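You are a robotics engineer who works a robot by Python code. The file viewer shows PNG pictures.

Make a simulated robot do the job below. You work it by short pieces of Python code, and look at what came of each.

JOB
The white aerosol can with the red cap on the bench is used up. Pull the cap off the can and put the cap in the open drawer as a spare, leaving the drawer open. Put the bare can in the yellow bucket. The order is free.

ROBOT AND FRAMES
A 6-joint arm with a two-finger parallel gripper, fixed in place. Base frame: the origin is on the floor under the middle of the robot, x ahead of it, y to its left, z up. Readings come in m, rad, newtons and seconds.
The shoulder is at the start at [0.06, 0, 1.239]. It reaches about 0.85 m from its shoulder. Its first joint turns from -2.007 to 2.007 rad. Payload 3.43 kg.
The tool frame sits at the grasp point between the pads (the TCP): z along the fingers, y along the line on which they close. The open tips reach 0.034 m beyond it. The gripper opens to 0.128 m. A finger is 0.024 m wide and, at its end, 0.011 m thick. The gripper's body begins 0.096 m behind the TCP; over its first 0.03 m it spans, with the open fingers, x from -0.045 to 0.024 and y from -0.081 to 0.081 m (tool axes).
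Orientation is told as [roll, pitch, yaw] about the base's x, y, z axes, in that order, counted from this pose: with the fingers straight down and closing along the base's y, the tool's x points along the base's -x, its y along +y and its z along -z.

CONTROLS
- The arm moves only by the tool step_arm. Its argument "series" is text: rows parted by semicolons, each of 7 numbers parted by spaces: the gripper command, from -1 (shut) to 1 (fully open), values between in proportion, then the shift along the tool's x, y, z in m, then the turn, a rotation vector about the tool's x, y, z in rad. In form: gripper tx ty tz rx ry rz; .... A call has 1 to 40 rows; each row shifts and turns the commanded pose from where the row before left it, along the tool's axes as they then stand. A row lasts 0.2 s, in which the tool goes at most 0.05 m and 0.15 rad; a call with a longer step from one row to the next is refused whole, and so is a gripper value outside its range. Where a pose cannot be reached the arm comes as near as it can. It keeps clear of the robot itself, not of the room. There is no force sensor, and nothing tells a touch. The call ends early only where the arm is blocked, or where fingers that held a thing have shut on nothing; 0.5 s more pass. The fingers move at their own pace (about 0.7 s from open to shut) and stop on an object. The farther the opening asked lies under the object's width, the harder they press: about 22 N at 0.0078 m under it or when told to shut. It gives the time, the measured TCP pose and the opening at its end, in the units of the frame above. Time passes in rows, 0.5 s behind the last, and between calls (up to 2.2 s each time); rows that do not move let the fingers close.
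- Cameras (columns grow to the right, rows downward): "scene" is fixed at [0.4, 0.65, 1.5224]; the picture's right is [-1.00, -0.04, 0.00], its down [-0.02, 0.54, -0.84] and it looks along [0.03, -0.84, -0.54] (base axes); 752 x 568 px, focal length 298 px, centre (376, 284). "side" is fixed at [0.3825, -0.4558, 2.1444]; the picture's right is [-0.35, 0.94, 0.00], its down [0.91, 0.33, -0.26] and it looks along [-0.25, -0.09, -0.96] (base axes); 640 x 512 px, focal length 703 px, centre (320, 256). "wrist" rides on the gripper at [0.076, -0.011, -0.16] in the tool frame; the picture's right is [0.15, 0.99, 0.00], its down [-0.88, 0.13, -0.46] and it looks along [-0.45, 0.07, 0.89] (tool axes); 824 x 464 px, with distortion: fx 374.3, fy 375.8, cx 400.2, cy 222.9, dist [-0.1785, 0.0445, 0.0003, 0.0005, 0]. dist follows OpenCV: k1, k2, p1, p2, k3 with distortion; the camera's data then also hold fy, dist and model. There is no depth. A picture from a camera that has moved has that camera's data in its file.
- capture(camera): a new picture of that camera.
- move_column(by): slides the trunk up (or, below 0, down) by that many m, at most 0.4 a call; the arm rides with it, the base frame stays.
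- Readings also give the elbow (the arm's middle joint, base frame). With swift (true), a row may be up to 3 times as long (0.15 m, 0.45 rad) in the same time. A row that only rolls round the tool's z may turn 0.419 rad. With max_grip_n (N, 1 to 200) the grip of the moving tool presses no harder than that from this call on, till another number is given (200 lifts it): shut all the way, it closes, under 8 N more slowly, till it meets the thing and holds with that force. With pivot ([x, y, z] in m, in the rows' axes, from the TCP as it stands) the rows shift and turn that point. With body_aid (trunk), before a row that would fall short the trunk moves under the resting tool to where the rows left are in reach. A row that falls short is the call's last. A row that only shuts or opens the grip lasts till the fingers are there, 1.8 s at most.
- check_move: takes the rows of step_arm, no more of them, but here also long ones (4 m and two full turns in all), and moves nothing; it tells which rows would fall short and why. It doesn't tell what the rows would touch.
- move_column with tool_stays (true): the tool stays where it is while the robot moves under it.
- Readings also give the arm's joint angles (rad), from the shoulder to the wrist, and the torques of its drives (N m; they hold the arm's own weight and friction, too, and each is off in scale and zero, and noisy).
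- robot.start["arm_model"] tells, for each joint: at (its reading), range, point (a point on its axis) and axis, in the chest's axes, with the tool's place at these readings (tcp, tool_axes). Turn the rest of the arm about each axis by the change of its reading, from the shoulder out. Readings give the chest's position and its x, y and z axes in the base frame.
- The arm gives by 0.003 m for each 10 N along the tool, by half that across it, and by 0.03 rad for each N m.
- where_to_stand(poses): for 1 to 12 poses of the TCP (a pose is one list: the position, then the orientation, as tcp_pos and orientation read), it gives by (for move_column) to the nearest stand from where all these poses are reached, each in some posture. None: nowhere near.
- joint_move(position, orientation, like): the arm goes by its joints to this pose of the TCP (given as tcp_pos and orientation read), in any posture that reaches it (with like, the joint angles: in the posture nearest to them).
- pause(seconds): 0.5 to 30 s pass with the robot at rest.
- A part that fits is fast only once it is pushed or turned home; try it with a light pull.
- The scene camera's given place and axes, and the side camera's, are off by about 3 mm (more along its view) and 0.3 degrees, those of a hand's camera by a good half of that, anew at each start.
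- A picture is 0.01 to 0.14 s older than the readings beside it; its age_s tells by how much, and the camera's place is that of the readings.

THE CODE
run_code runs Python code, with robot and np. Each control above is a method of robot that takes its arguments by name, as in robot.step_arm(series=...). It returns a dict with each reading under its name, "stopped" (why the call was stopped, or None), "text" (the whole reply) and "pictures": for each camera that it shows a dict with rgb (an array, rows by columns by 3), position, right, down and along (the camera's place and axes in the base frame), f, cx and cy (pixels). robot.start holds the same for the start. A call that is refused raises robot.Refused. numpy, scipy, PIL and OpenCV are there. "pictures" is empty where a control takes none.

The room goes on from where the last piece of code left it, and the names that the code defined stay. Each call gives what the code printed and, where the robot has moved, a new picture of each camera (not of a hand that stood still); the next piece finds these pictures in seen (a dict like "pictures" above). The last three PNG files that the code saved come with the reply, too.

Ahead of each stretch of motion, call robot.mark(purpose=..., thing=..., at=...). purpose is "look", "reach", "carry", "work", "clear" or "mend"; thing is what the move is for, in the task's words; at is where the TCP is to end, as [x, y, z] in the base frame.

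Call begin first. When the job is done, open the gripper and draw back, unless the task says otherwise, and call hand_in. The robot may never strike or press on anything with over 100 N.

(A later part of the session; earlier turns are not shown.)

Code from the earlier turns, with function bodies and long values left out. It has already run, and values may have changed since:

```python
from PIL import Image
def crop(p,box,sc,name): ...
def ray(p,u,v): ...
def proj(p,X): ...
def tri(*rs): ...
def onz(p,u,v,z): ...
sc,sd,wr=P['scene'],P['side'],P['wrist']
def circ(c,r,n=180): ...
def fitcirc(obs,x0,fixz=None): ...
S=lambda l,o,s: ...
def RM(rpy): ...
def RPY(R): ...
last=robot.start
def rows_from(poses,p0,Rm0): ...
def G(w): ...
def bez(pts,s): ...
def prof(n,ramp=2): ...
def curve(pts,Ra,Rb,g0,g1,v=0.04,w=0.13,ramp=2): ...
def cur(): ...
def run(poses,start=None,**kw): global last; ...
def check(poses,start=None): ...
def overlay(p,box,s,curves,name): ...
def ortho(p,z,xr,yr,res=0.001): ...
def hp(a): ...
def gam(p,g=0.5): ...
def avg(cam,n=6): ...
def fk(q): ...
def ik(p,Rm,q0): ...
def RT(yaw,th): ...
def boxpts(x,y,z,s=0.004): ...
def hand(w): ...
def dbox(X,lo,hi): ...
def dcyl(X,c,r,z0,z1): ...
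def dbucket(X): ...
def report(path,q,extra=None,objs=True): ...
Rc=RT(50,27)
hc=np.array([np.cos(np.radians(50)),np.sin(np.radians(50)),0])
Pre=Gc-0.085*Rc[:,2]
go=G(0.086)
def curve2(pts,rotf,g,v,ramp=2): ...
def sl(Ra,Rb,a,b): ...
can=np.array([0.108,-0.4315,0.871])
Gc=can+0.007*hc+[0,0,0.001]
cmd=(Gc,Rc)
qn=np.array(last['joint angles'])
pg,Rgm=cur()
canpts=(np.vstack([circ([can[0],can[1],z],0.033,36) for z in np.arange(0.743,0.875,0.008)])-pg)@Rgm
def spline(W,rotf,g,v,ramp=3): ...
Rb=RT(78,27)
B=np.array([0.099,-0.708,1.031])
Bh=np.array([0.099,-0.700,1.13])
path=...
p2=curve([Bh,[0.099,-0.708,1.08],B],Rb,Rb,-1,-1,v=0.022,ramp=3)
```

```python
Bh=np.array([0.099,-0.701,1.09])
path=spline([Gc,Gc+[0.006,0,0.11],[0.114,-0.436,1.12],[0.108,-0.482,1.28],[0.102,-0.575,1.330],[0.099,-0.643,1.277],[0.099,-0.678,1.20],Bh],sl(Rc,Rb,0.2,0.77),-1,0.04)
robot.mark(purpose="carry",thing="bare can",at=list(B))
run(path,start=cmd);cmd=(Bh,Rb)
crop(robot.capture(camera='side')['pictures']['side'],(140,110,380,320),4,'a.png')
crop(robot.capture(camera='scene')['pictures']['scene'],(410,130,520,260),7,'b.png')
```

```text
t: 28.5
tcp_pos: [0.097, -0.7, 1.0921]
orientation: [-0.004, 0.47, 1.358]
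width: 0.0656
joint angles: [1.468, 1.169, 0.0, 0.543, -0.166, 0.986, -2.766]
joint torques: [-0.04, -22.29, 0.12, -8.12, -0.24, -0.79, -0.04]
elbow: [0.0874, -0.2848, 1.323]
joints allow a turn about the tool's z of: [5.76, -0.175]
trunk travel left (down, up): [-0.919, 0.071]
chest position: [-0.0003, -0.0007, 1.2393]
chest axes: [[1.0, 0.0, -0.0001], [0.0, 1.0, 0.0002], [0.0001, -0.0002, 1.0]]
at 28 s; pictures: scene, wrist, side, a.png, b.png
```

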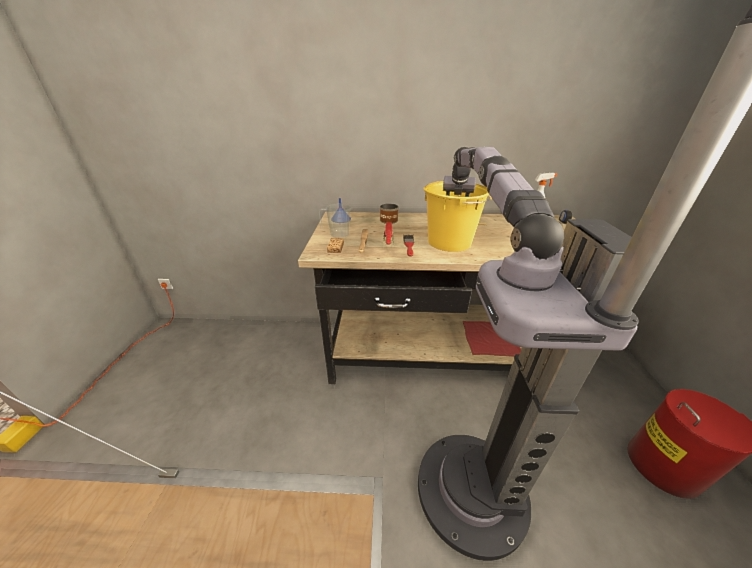

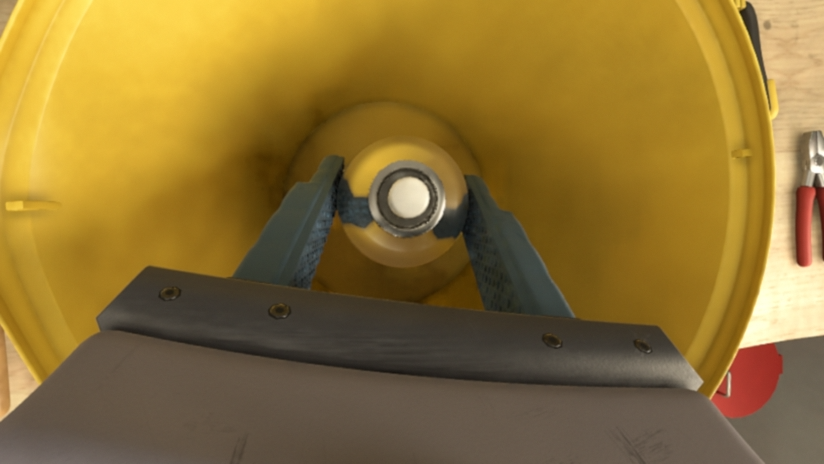

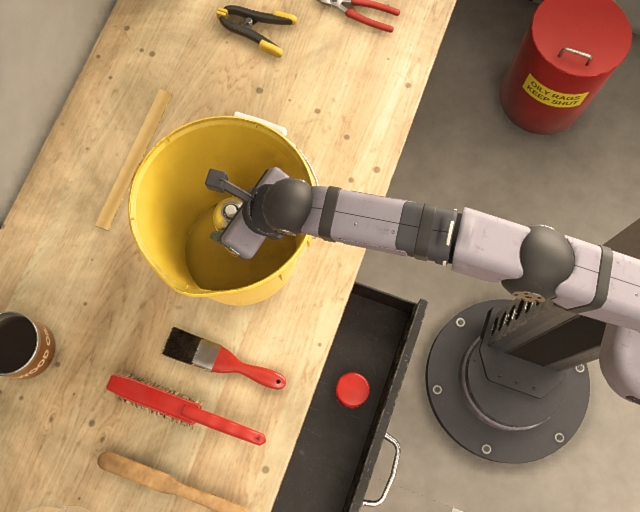

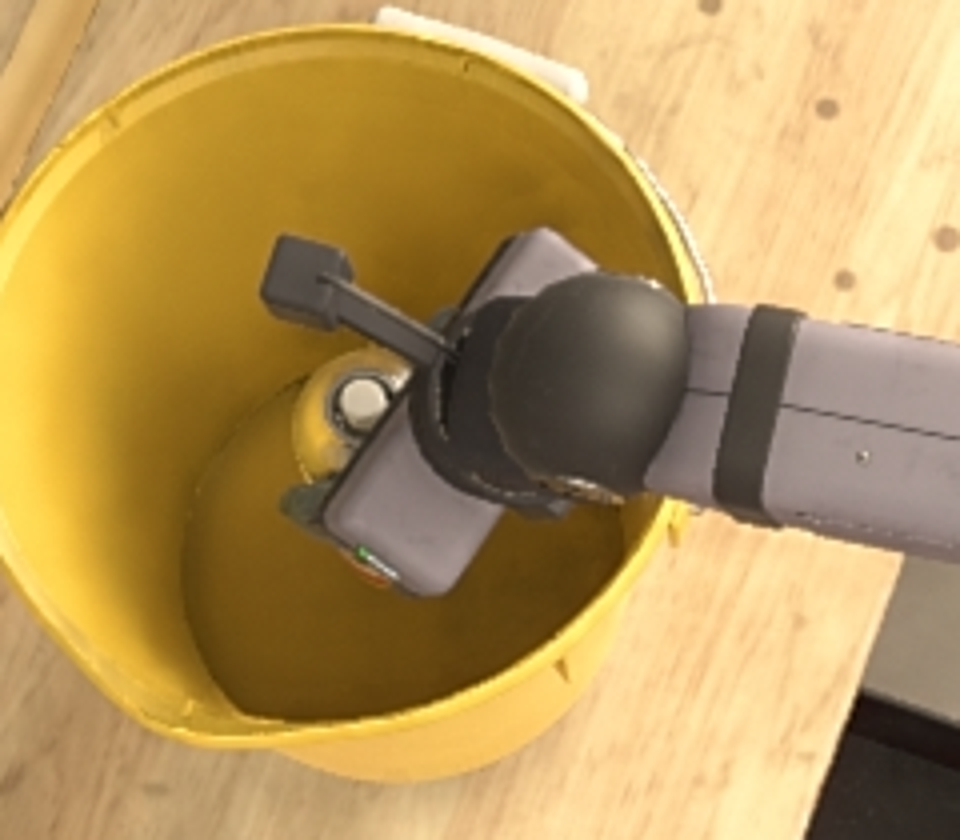

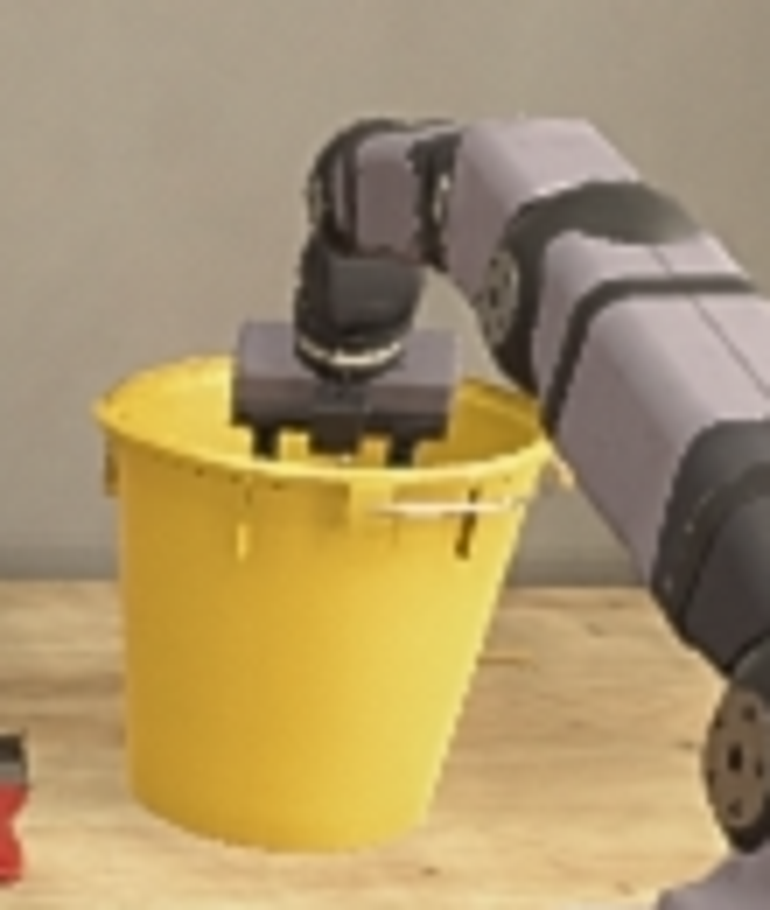

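```python
B=np.array([0.099,-0.709,1.028])
run(curve([Bh,[0.099,-0.709,1.06],B],Rb,Rb,-1,-1,v=0.017,ramp=3),start=cmd);cmd=(B,Rb)
```

```text
t: 30.0
tcp_pos: [0.0982, -0.7105, 1.0299]
orientation: [-0.006, 0.472, 1.355]
width: 0.0656
joint angles: [1.47, 1.337, 0.0, 0.417, -0.169, 0.941, -2.759]
joint torques: [-0.23, -20.26, 0.18, -6.82, -0.3, -0.49, 0.04]
elbow: [0.0907, -0.2996, 1.2724]
joints allow a turn about the tool's z of: [5.76, -0.175]
trunk travel left (down, up): [-0.919, 0.071]
chest position: [-0.0005, -0.0003, 1.2394]
chest axes: [[1.0, 0.0, 0.0001], [0.0, 1.0, -0.0001], [-0.0001, 0.0001, 1.0]]
at 30 s; pictures: scene, wrist, side
```

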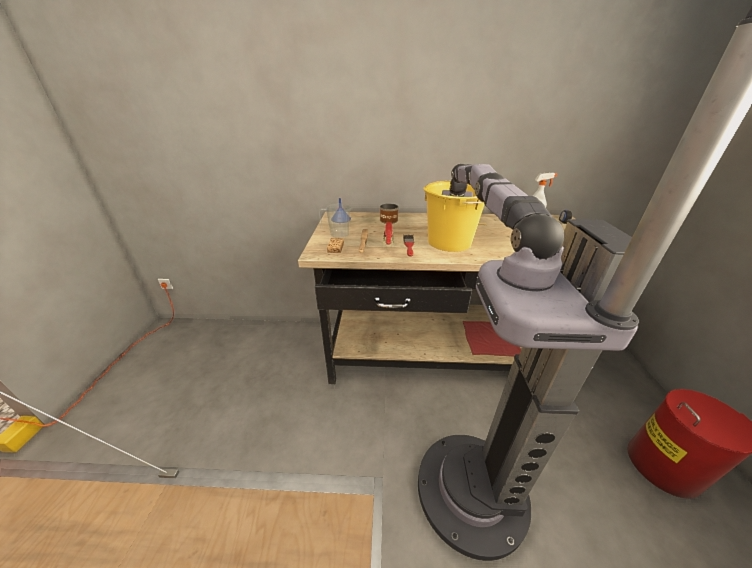

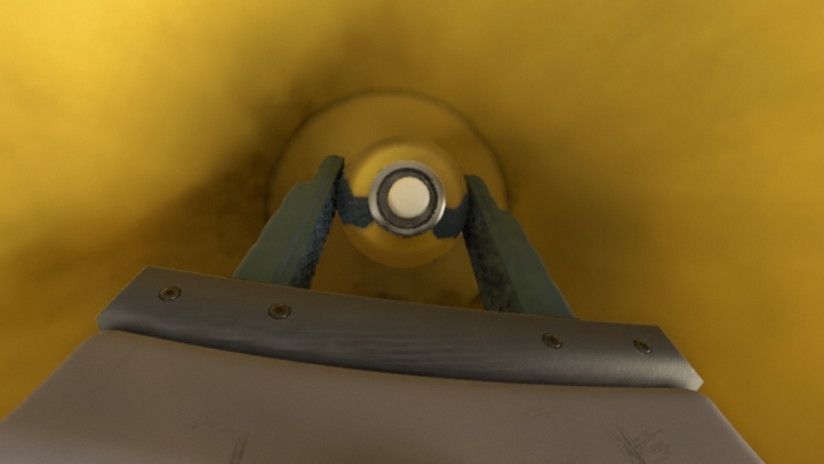

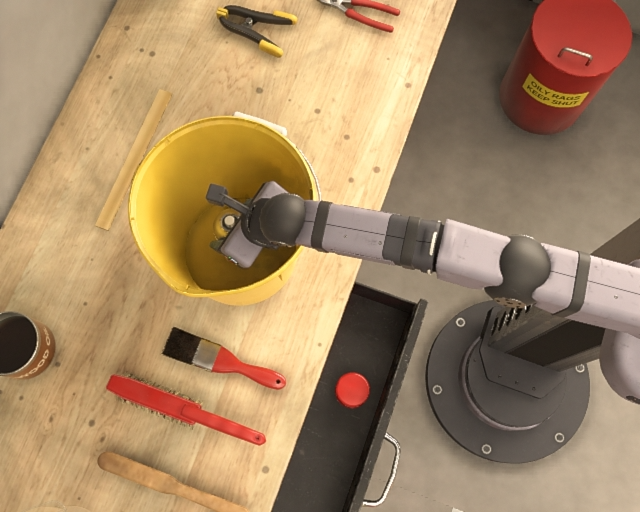

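```python
go=G(0.088);E=np.array([0.104,-0.56,1.29])
path=spline([B,[0.099,-0.700,1.09],[0.099,-0.678,1.18],[0.1,-0.635,1.255],E],lambda x:Rb,go,0.036)
n=len(path);path=[(go+(1-go)*np.clip((i-(n-6))/4,0,1),p,Q) for i,(g,p,Q) in enumerate(path)]
report(path,np.array(last['joint angles']),None,False)
robot.mark(purpose="clear",thing="bare can",at=list(E))
run([(go,B,Rb)]+path,start=cmd);cmd=(E,Rb)
sdE=robot.capture(camera='side')['pictures']['side'];crop(sdE,(110,100,440,430),3,'a.png')
Image.fromarray(np.clip(np.abs(sdE['rgb'].astype(int)-sd['rgb'].astype(int))*2,0,255).astype(np.uint8)).save('b.png')
```

```text
[ 0.099 -0.708  1.036] [ 1.47  1.3   0.47 -0.18  0.93 -2.75] 0.0 {'bucket': 16}
[ 0.099 -0.706  1.052] [ 1.47  1.25  0.51 -0.18  0.94 -2.75] 0.0 {'bucket': 19}
[ 0.099 -0.702  1.076] [ 1.46  1.19  0.54 -0.17  0.96 -2.76] 0.0 {'bucket': 25}
[ 0.099 -0.697  1.108] [ 1.46  1.13  0.57 -0.17  1.   -2.77] 0.0 {'bucket': 34}
[ 0.099 -0.69   1.14 ] [ 1.46  1.06  0.59 -0.16  1.04 -2.77] 0.0 {'bucket': 49}
[ 0.099 -0.681  1.171] [ 1.46  1.    0.61 -0.16  1.09 -2.78] 0.0 {'bucket': 52}
[ 0.099 -0.67   1.203] [ 1.46  0.93  0.64 -0.16  1.13 -2.78] 0.0 {'bucket': 58}
[ 0.099 -0.654  1.232] [ 1.45  0.84  0.7  -0.16  1.15 -2.78] 0.0 {}
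[ 0.1   -0.634  1.256] [ 1.45  0.73  0.82 -0.16  1.15 -2.78] 0.0 {}
[ 0.101 -0.607  1.273] [ 1.44  0.6   0.99 -0.17  1.12 -2.76] 0.0 {}
[ 0.103 -0.584  1.282] [ 1.43  0.5   1.11 -0.18  1.09 -2.75] 0.0 {}
[ 0.104 -0.568  1.287] [ 1.42  0.43  1.2  -0.18  1.07 -2.73] 0.0 {}
[ 0.104 -0.56   1.29 ] [ 1.42  0.4   1.23 -0.18  1.07 -2.73] 0.0 {}
t: 33.5
tcp_pos: [0.103, -0.5609, 1.2897]
orientation: [-0.004, 0.47, 1.357]
width: 0.1279
joint angles: [1.424, 0.407, 0.0, 1.23, -0.178, 1.065, -2.731]
joint torques: [-0.02, -13.47, 0.18, -7.28, -0.14, -0.46, -0.04]
elbow: [0.0797, -0.1449, 1.5008]
joints allow a turn about the tool's z of: [5.585, -0.175]
trunk travel left (down, up): [-0.919, 0.071]
chest position: [-0.0004, -0.0005, 1.2393]
chest axes: [[1.0, 0.0, 0.0], [0.0, 1.0, 0.0], [0.0, 0.0, 1.0]]
at 33 s; pictures: scene, wrist, side, a.png, b.png
```

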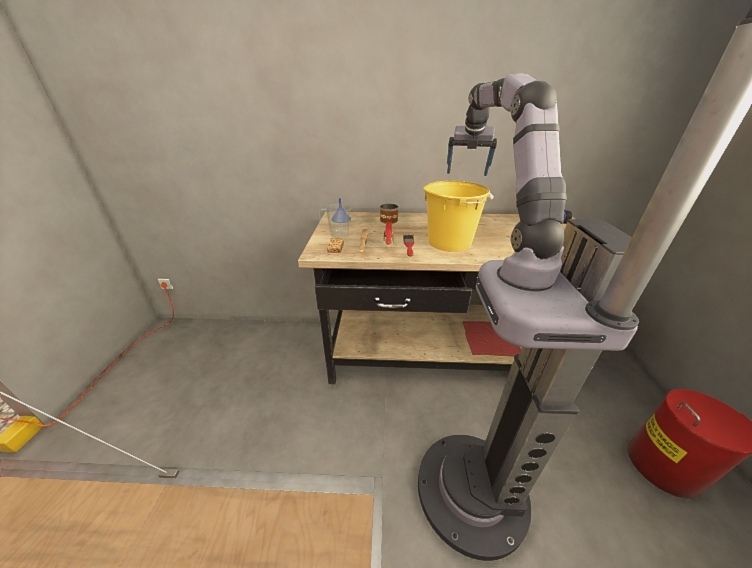

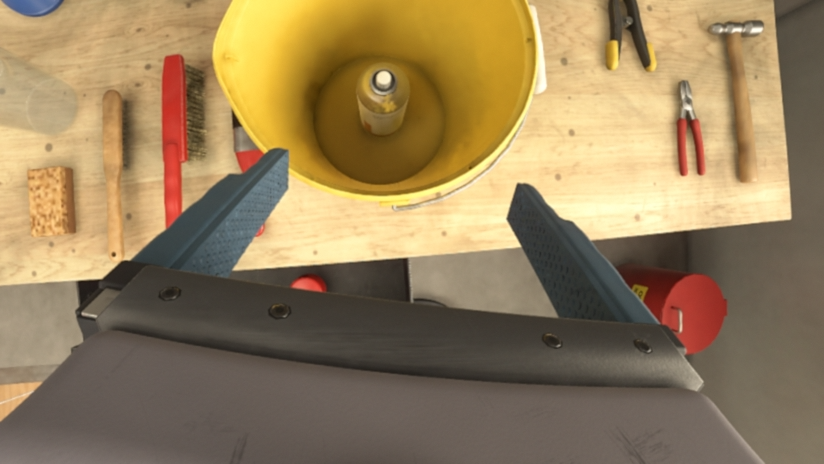

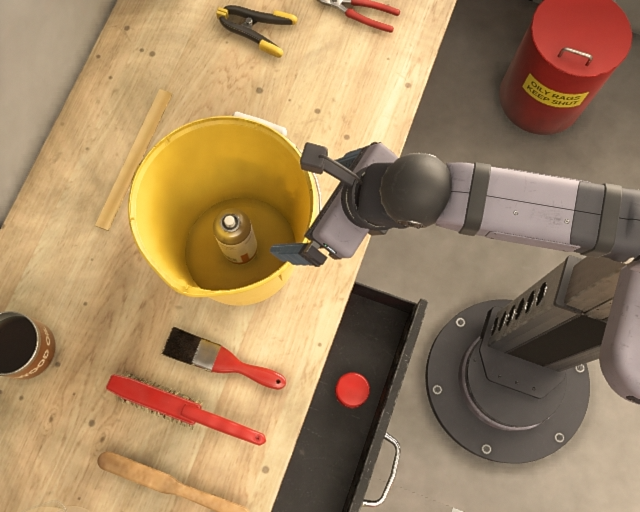

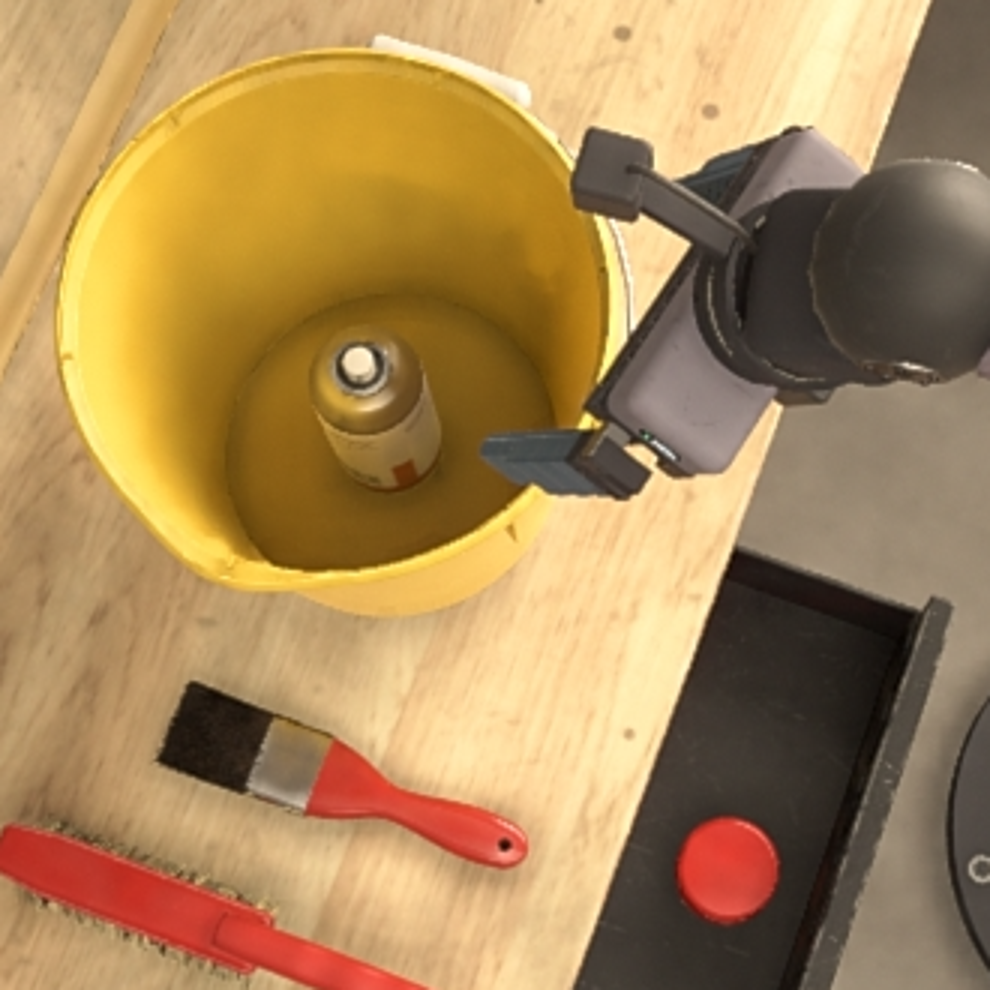

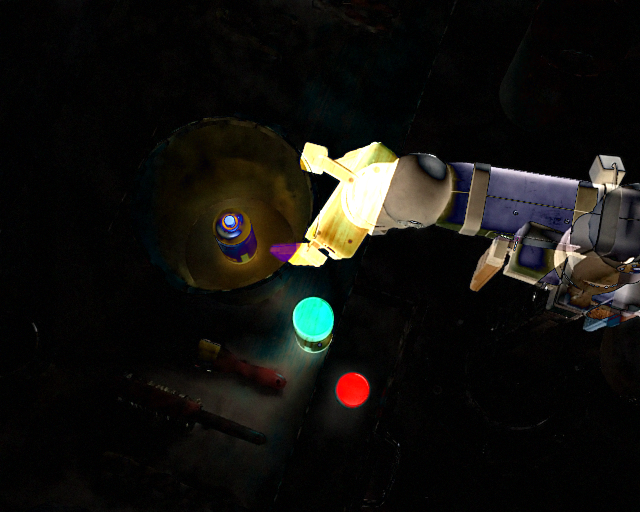

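Request:
hand_in()

```text
Handed in.
```

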